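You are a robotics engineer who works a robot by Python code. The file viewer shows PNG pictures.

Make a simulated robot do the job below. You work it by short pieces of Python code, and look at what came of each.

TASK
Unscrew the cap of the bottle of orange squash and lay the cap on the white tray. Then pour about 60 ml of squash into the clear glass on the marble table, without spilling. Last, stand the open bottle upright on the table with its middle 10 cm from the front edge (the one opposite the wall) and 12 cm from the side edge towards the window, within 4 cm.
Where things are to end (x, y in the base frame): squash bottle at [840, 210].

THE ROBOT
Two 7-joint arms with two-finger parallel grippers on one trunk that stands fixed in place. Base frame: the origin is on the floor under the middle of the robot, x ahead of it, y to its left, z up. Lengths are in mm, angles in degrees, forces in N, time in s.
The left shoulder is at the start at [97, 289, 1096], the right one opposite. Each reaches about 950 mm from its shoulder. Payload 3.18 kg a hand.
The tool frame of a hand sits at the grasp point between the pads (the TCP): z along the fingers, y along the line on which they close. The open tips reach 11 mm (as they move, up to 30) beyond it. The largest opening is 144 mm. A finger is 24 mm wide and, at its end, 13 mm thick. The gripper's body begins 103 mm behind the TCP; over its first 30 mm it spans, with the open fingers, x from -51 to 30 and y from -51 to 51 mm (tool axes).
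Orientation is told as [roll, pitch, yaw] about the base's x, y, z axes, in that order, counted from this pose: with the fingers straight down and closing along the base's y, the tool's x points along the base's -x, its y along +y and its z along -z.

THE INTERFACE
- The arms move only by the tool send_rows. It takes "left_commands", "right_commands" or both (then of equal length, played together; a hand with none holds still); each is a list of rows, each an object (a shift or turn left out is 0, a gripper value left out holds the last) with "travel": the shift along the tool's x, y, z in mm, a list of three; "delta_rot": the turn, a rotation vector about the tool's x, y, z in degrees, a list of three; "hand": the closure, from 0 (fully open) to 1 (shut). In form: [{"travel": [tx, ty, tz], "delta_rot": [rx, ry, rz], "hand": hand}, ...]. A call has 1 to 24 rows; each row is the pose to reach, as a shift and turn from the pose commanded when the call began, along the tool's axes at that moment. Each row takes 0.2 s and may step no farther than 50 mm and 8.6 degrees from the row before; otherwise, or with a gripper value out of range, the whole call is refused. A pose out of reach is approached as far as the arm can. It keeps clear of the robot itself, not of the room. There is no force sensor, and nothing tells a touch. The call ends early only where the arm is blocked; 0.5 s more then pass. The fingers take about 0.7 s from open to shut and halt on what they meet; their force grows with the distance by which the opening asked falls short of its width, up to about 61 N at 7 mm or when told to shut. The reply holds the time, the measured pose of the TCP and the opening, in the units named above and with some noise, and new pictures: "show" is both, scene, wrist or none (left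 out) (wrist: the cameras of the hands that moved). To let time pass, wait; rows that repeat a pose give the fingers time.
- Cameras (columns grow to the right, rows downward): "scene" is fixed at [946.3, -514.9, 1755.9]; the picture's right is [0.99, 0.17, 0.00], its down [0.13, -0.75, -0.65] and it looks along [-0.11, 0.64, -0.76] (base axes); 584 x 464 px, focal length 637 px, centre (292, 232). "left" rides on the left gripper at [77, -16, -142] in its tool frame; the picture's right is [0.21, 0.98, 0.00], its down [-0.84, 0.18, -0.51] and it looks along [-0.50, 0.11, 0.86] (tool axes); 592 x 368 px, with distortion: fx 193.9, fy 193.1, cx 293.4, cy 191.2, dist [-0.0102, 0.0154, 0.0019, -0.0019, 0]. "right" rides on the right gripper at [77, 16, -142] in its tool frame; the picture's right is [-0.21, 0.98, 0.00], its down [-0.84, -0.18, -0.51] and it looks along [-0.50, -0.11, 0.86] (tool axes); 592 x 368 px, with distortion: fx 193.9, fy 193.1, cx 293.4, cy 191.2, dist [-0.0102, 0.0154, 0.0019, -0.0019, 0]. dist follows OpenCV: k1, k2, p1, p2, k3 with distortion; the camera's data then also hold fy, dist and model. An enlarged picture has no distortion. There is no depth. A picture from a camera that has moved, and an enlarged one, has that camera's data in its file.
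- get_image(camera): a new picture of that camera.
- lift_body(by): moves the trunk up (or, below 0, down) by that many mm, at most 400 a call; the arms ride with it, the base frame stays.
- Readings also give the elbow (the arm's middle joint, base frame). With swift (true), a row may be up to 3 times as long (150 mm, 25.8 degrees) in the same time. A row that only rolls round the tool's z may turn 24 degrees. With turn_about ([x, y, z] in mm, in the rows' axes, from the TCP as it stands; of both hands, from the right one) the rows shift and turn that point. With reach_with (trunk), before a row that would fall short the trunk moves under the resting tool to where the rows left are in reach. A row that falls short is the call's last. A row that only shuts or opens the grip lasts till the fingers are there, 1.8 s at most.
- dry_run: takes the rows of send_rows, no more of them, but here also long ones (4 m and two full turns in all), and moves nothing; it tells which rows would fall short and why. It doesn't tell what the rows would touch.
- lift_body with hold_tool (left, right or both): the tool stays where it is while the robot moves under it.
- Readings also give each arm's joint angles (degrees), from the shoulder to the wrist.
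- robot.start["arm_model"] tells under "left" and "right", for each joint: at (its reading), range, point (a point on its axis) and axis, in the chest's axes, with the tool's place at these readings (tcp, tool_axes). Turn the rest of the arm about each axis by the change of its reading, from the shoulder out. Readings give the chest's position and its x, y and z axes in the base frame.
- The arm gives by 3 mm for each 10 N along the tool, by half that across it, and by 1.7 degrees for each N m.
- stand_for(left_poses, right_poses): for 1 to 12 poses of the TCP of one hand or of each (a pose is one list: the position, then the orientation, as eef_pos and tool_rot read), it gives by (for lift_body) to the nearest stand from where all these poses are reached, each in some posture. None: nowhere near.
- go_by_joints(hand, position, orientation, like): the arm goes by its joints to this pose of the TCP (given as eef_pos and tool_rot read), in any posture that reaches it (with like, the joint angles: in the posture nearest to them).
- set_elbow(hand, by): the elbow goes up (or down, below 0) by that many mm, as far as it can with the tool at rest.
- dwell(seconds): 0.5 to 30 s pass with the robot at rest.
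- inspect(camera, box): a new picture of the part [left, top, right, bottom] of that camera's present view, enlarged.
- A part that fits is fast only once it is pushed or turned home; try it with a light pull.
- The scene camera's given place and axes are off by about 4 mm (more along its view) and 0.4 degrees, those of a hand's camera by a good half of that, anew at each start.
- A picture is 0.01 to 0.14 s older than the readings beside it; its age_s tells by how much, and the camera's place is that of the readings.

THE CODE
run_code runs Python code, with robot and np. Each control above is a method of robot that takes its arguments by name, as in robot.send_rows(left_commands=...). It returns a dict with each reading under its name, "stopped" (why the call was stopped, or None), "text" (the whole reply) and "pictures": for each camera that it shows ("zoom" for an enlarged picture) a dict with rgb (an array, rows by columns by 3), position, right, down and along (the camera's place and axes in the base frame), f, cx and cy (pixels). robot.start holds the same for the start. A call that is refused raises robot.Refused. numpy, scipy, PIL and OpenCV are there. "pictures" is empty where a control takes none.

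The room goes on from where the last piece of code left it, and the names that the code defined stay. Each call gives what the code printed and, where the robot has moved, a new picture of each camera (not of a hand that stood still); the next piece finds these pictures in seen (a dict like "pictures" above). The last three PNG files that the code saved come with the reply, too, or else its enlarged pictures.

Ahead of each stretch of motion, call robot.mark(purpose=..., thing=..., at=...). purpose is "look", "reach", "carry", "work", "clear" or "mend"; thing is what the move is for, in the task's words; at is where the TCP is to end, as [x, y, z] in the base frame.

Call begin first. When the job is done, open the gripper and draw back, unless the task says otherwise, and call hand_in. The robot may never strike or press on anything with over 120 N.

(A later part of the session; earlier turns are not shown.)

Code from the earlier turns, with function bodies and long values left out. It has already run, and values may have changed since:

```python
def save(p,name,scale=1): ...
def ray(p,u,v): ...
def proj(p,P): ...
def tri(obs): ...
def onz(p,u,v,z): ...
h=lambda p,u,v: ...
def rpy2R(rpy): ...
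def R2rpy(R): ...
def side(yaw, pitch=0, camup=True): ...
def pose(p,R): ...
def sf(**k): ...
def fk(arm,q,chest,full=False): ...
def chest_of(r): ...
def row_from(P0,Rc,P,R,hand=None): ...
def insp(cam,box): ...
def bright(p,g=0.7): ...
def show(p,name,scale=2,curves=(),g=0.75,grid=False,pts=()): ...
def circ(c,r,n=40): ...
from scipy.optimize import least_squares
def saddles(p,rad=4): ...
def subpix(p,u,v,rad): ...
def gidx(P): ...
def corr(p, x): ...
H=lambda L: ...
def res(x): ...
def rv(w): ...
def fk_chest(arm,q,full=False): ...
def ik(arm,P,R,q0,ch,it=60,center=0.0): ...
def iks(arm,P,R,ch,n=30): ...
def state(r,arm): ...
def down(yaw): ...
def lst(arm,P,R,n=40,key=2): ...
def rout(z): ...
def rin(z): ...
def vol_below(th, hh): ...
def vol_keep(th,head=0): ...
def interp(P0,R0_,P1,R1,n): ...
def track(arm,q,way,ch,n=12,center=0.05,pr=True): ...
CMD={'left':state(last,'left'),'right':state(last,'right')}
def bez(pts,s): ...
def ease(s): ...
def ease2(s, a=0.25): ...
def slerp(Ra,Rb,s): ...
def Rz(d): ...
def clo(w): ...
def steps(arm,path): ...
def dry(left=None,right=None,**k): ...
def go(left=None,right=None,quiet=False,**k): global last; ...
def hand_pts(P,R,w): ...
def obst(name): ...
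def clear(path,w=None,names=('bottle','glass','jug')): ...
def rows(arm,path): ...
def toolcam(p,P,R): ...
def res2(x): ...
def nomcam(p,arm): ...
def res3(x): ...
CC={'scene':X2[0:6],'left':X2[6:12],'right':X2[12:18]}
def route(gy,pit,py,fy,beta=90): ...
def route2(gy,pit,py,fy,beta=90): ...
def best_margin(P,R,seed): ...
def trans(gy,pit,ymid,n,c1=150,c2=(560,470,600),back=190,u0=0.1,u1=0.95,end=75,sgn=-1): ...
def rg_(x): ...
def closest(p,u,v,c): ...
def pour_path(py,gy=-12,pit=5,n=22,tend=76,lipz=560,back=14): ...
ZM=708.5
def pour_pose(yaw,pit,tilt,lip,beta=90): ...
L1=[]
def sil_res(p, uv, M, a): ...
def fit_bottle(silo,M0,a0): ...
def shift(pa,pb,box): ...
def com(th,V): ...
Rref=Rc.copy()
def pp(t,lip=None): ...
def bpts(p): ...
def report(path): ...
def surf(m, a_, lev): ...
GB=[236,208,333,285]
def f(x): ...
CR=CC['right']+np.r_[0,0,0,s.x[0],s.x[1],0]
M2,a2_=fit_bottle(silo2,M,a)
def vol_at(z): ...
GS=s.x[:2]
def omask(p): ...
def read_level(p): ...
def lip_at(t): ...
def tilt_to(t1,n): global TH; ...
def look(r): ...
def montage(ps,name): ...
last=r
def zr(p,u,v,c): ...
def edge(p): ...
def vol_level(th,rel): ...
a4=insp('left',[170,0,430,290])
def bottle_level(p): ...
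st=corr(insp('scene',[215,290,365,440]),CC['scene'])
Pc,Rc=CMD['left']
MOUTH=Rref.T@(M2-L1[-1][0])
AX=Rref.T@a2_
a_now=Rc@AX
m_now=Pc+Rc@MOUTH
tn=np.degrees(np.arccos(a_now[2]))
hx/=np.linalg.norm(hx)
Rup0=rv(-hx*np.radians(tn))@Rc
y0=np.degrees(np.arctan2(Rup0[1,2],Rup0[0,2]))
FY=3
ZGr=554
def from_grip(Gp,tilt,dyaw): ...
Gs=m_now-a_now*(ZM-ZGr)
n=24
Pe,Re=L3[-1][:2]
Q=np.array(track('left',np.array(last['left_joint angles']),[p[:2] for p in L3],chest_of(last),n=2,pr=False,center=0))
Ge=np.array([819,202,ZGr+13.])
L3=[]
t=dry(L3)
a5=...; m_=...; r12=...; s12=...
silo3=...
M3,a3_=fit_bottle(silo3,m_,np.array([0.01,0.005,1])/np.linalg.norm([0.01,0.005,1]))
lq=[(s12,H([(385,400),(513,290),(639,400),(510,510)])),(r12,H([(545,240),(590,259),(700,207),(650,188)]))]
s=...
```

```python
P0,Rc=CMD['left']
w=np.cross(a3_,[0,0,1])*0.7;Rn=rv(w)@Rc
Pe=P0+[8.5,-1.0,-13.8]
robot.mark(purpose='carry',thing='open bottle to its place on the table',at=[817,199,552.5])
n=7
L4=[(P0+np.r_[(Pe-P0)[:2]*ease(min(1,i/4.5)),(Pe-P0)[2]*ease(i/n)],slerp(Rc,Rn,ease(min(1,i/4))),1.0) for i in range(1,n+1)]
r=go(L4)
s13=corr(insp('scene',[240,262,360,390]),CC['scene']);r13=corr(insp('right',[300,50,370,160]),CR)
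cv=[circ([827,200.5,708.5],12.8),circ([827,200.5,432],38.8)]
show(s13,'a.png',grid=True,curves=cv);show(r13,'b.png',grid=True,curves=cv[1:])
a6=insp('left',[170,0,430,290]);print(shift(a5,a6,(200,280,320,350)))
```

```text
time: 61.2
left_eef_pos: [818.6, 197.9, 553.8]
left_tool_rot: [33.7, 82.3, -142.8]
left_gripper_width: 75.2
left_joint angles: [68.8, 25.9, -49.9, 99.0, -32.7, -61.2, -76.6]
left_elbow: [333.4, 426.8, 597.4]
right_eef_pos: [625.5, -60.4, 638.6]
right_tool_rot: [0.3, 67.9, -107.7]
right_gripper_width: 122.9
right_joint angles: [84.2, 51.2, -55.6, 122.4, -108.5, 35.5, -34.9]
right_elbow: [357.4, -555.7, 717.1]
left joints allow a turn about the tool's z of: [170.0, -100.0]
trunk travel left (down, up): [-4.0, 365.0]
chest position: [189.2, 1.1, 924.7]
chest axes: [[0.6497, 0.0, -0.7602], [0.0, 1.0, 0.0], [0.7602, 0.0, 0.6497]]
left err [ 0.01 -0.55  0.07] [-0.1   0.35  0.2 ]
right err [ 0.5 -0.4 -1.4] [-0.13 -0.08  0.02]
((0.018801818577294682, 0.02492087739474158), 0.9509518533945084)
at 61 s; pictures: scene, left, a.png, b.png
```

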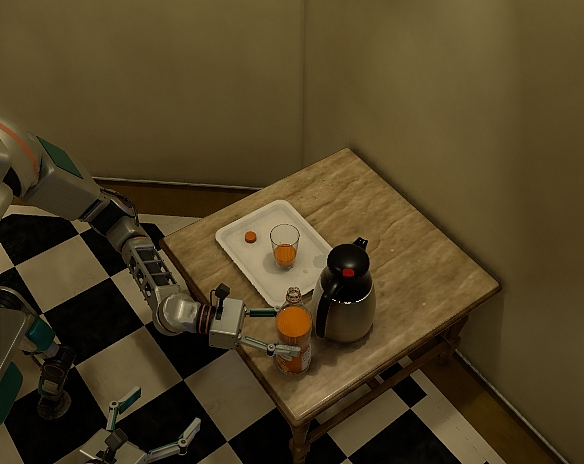

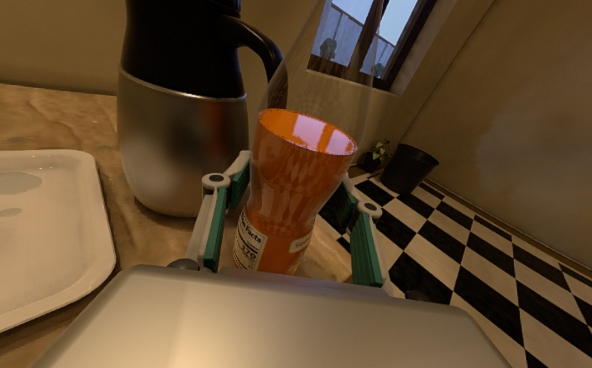

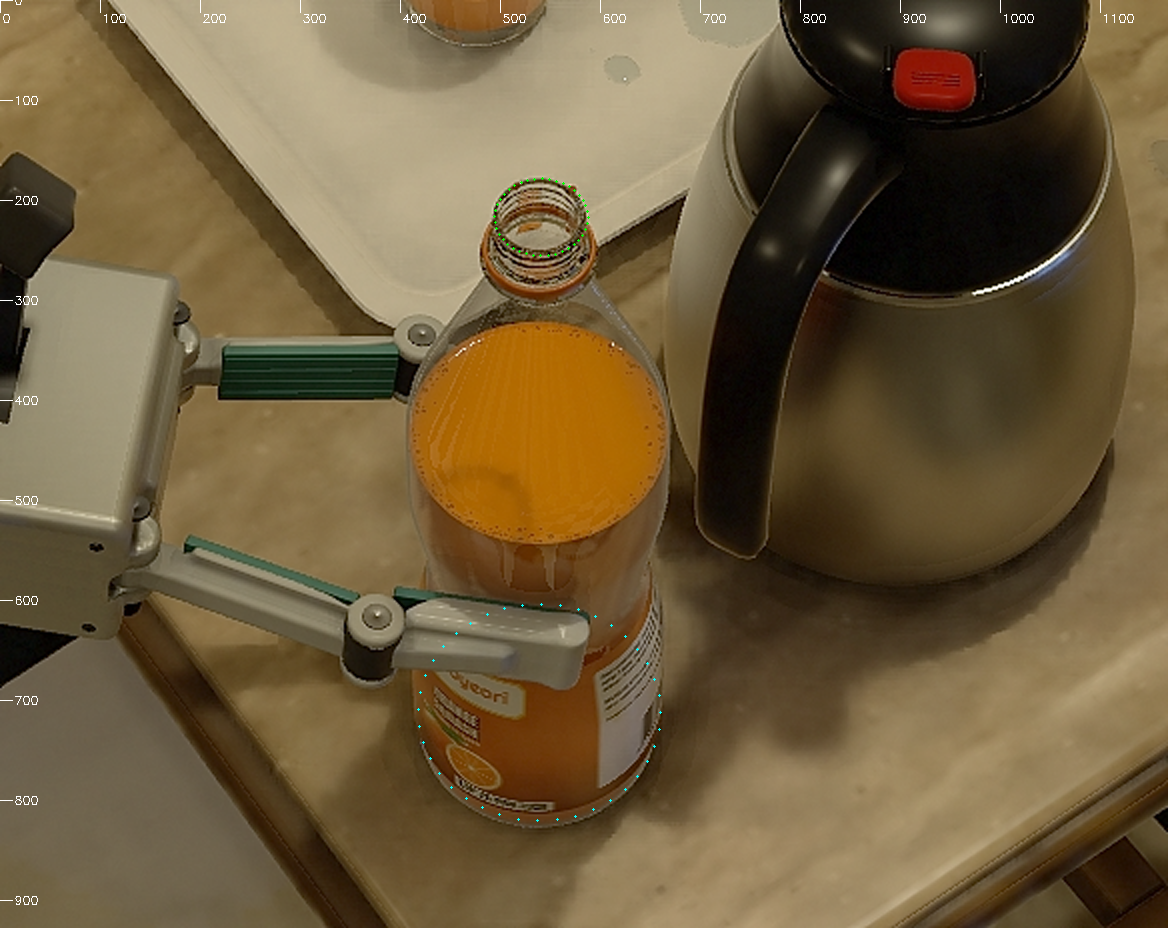

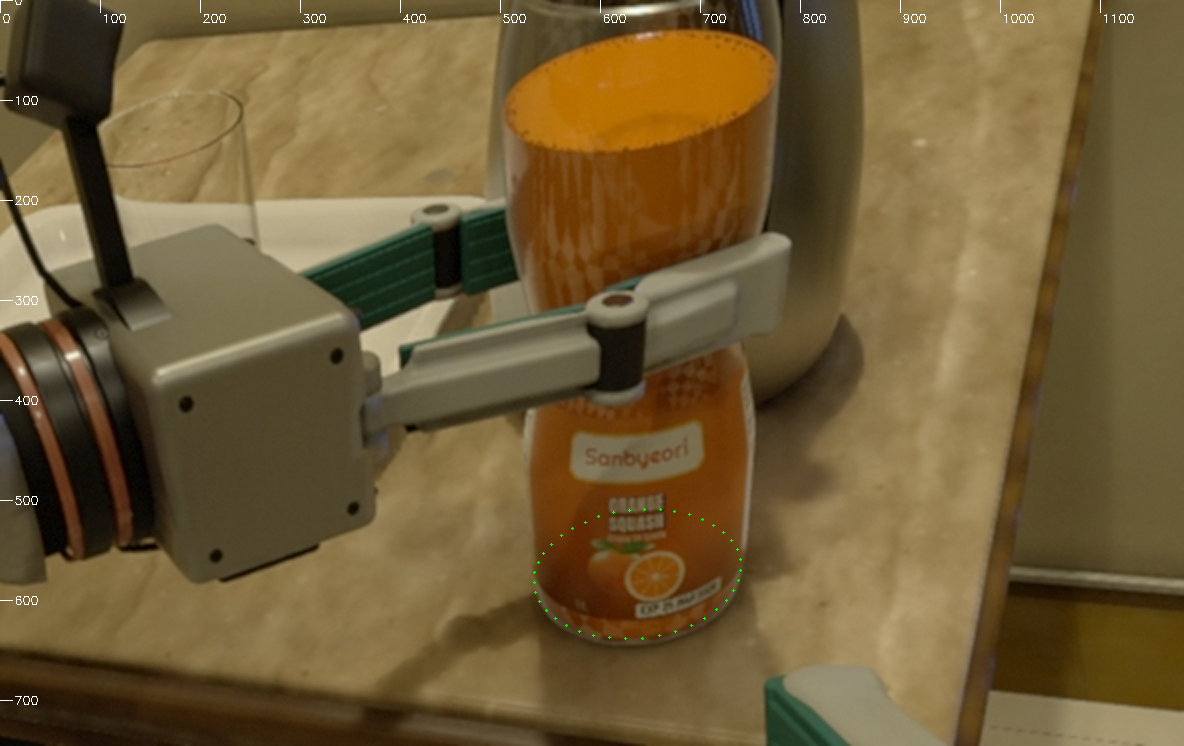

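```python
P0,Rc=CMD['left'];f=np.r_[Rc[:2,2]/np.linalg.norm(Rc[:2,2]),0]
Pe=P0-f*165+[0,15,45]
n=10
L5=[(P0,Rc,clo(110))]+[(bez([P0,P0-f*100,Pe],ease2(i/n,0.35)),Rc,clo(110)) for i in range(1,n+1)]
t=dry(L5)
if 'every row' in t:
    robot.mark(purpose='clear',thing='bottle of orange squash',at=[float(v) for v in Pe])
    r=go(L5)
    s14=corr(insp('scene',[200,185,390,390]),CC['scene'])
    show(s14,'a.png',grid=True,curves=[circ([840,210,426],40)])
    s15=corr(insp('scene',GB),CC['scene']);print(read_level(s15));show(s15,'b.png',curves=[circ([*GS,465.3],28.75)])
    s16=corr(insp('scene',[240,262,360,390]),CC['scene']);show(s16,'c.png',grid=True,curves=cv)
```

```text
L steps (np.float64(27.1), np.float64(0.0))
every row is in reach
time: 64.2
left_eef_pos: [653.1, 205.4, 597.5]
left_tool_rot: [33.1, 82.2, -143.5]
left_gripper_width: 110.2
left_joint angles: [49.2, 34.1, -49.6, 128.2, -35.1, -75.4, -79.2]
left_elbow: [222.2, 472.2, 596.9]
right_eef_pos: [625.4, -60.2, 638.6]
right_tool_rot: [0.3, 67.9, -107.7]
right_gripper_width: 122.4
right_joint angles: [84.2, 51.2, -55.7, 122.3, -108.5, 35.4, -35.0]
right_elbow: [357.4, -555.7, 717.1]
left joints allow a turn about the tool's z of: [200.0, -90.0]
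trunk travel left (down, up): [-4.0, 365.0]
chest position: [189.4, 0.2, 926.8]
chest axes: [[0.6503, 0.0, -0.7597], [0.0, 1.0, 0.0], [0.7597, 0.0, 0.6503]]
left err [-0.72  0.79 -1.23] [-0.09  0.48  0.09]
right err [ 0.4 -0.2 -1.4] [-0.13 -0.08  0.02]
(464.45127285535483, 60.220293265944825, 9375)
at 64 s; pictures: scene, left, a.png, b.png, c.png
```

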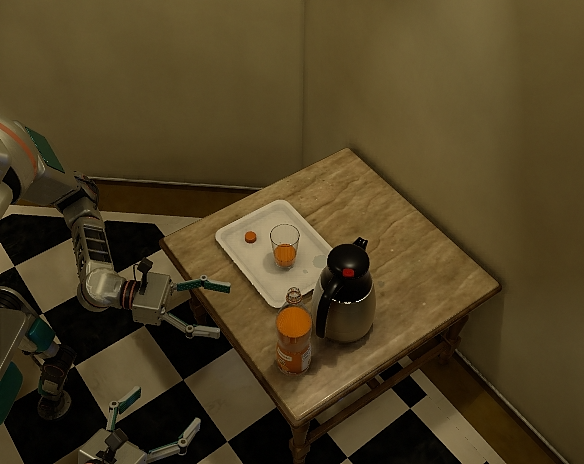

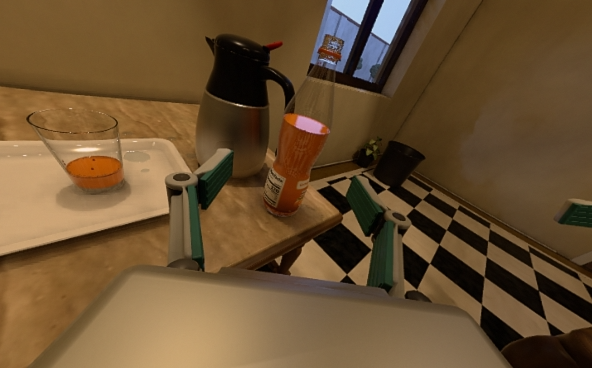

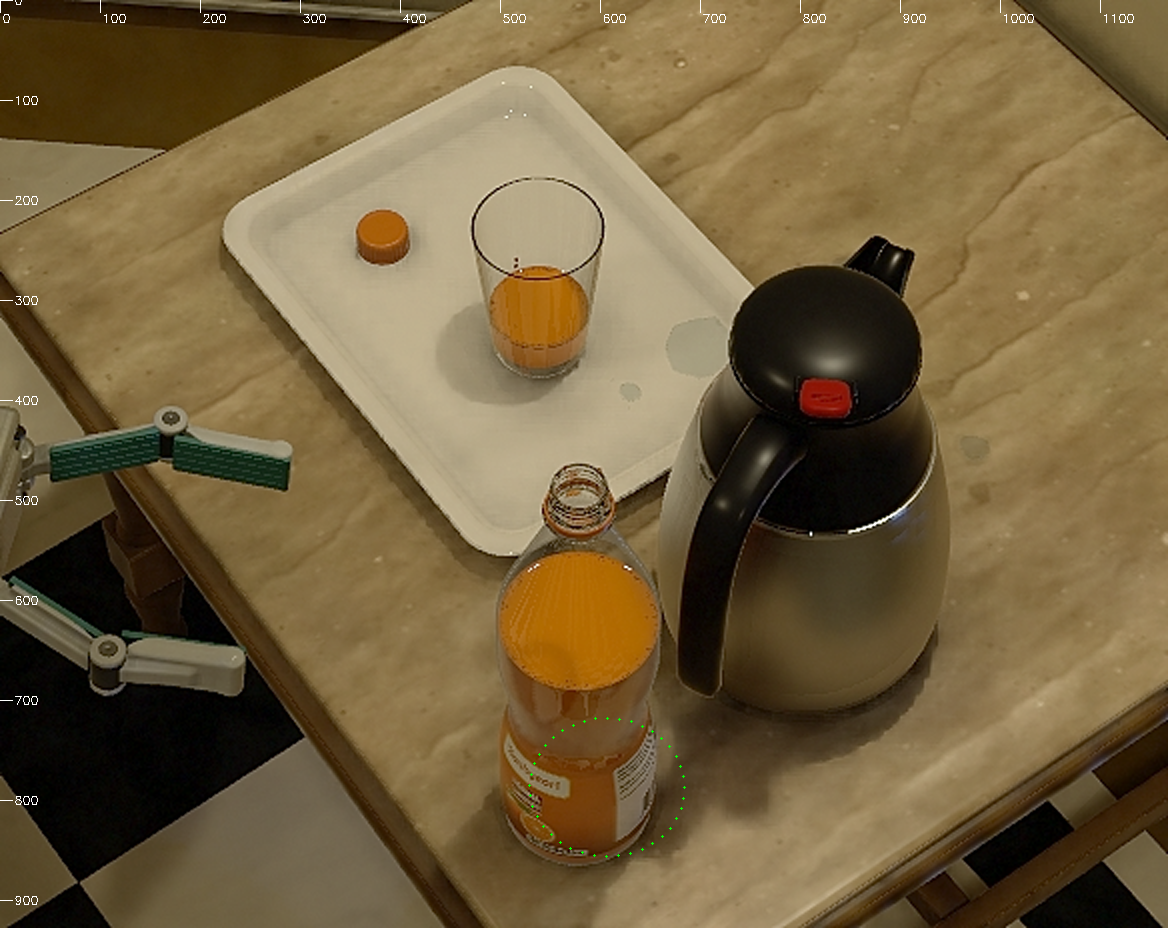

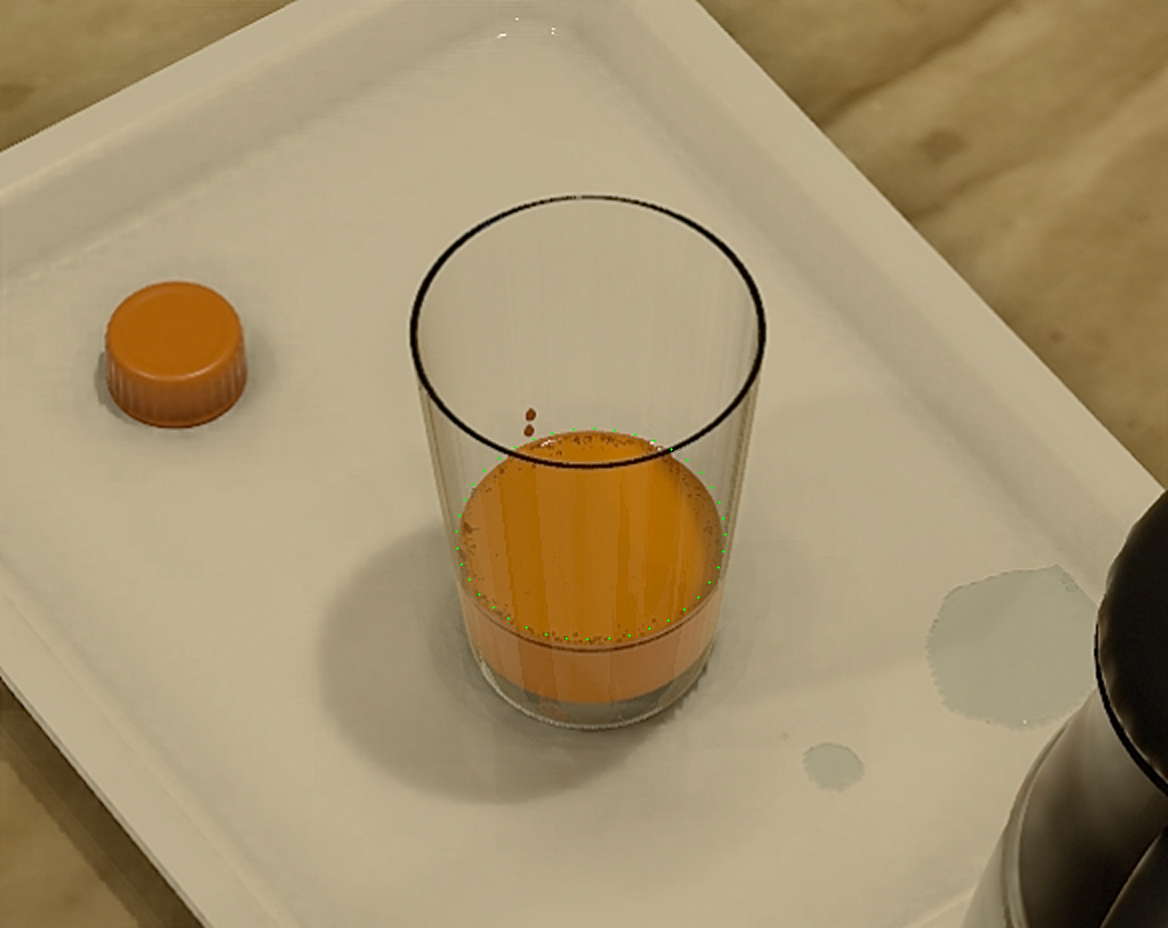

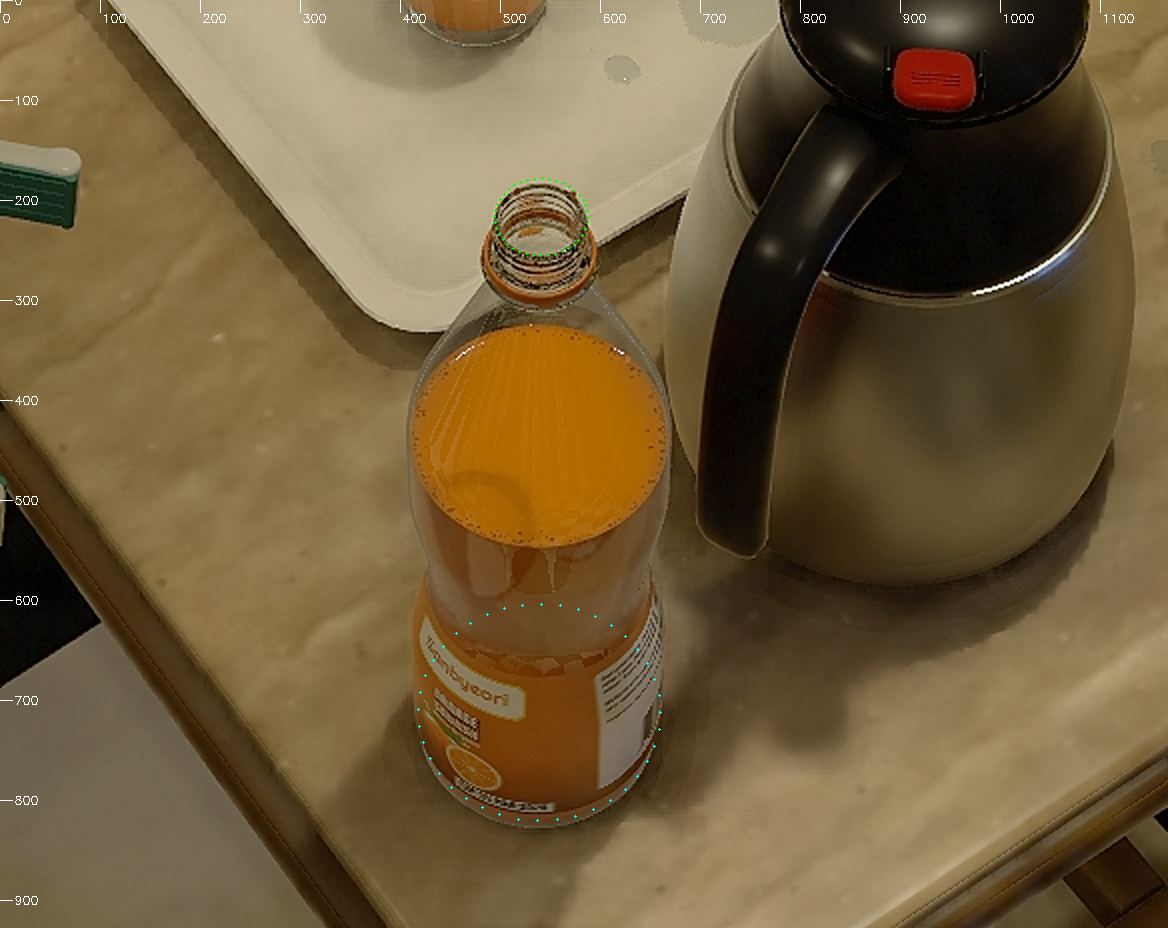

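```python
l17=corr(insp('left',[0,90,190,250]),CC['left']);show(l17,'a.png',grid=True)
l18=corr(insp('left',[20,100,135,200]),CC['left'])
o,d=ray(s15,*H([(530,422)])[0])
pts=np.array([onz(s15,*H([(530,422)])[0],z) for z in (430,474)]);print(pts,np.linalg.norm(pts[:,:2]-GS,axis=1))
show(l18,'b.png',grid=True,curves=[pts])
print('bottle',onz(s16,*H([(541,222)])[0],708.5))
for name,e in dict(front=[(200,205),(560,725)],side=[(700,773),(1100,505)]).items():
    A,B=[onz(st,u,v,426)[:2] for u,v in H(e)];t_=(B-A)/np.linalg.norm(B-A);print(name,abs(t_[0]*(199.5-A[1])-t_[1]*(827-A[0])))
```

```text
[[730.53 540.49 430.  ]
 [737.77 505.48 474.  ]] [60.93 26.93]
bottle [827.28 198.8  708.5 ]
front 76.14366408186675
side 125.88095586868984
at 64 s; pictures: a.png, b.png
```

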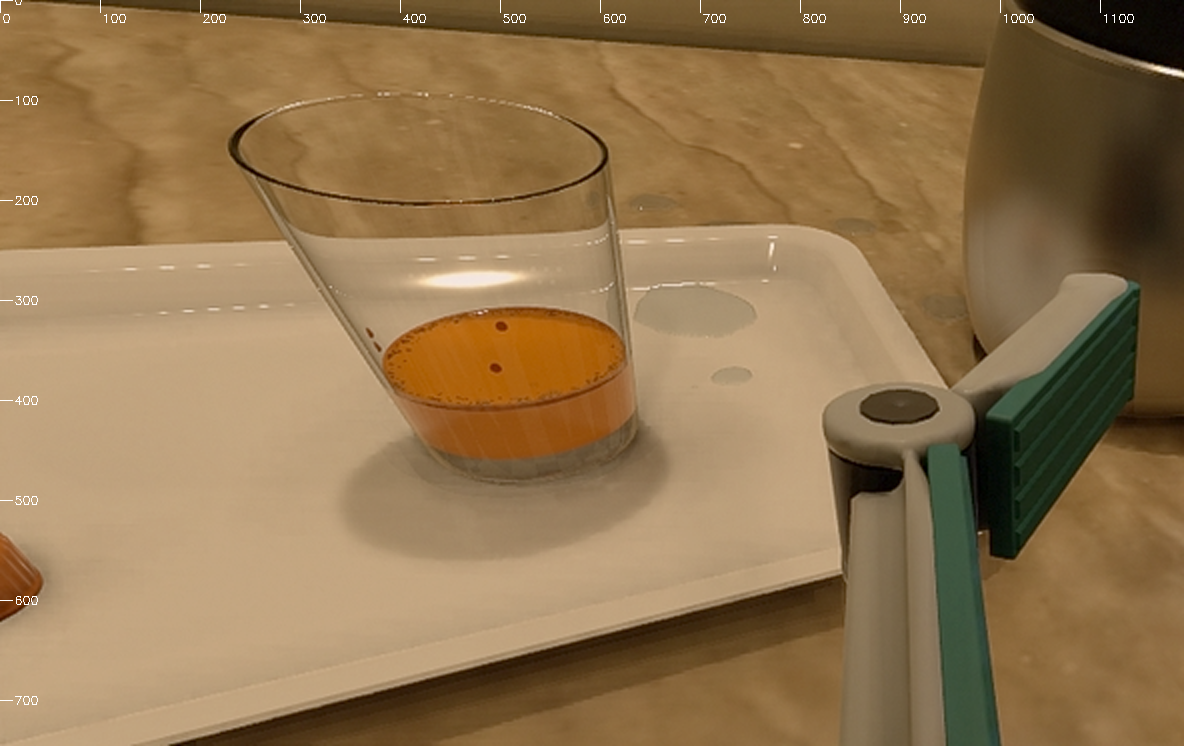

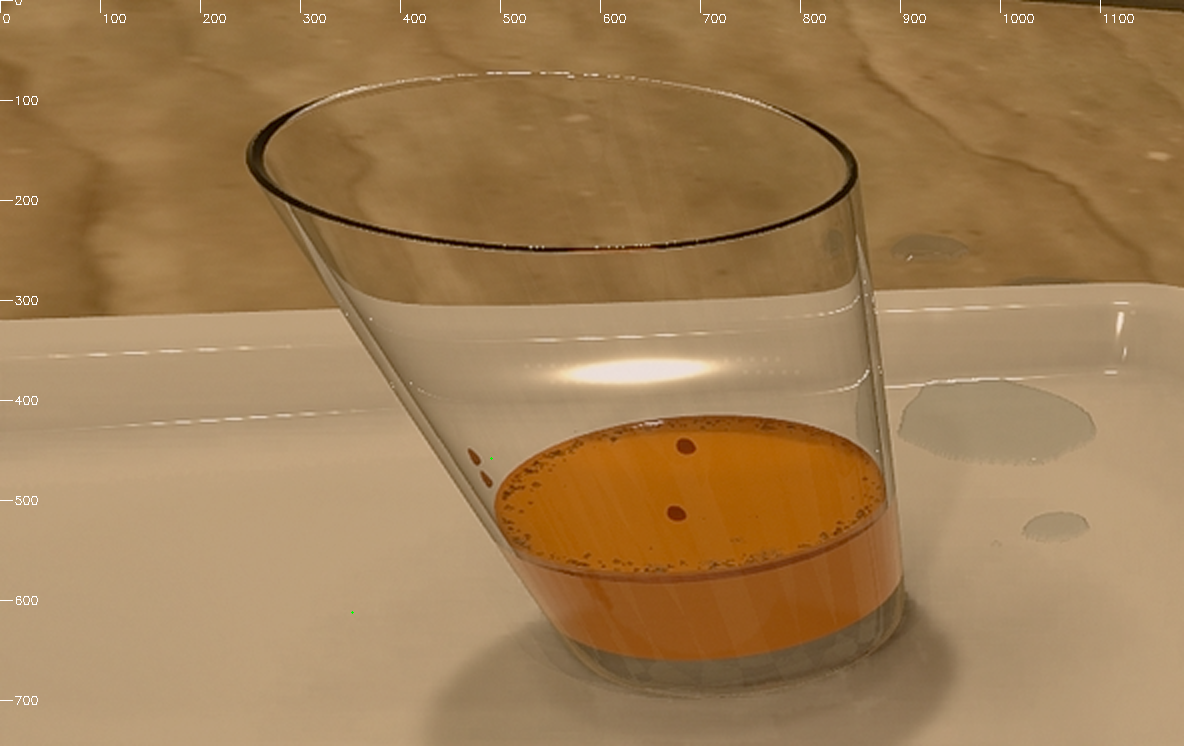

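Request:
hand_in()

```text
Handed in.
```

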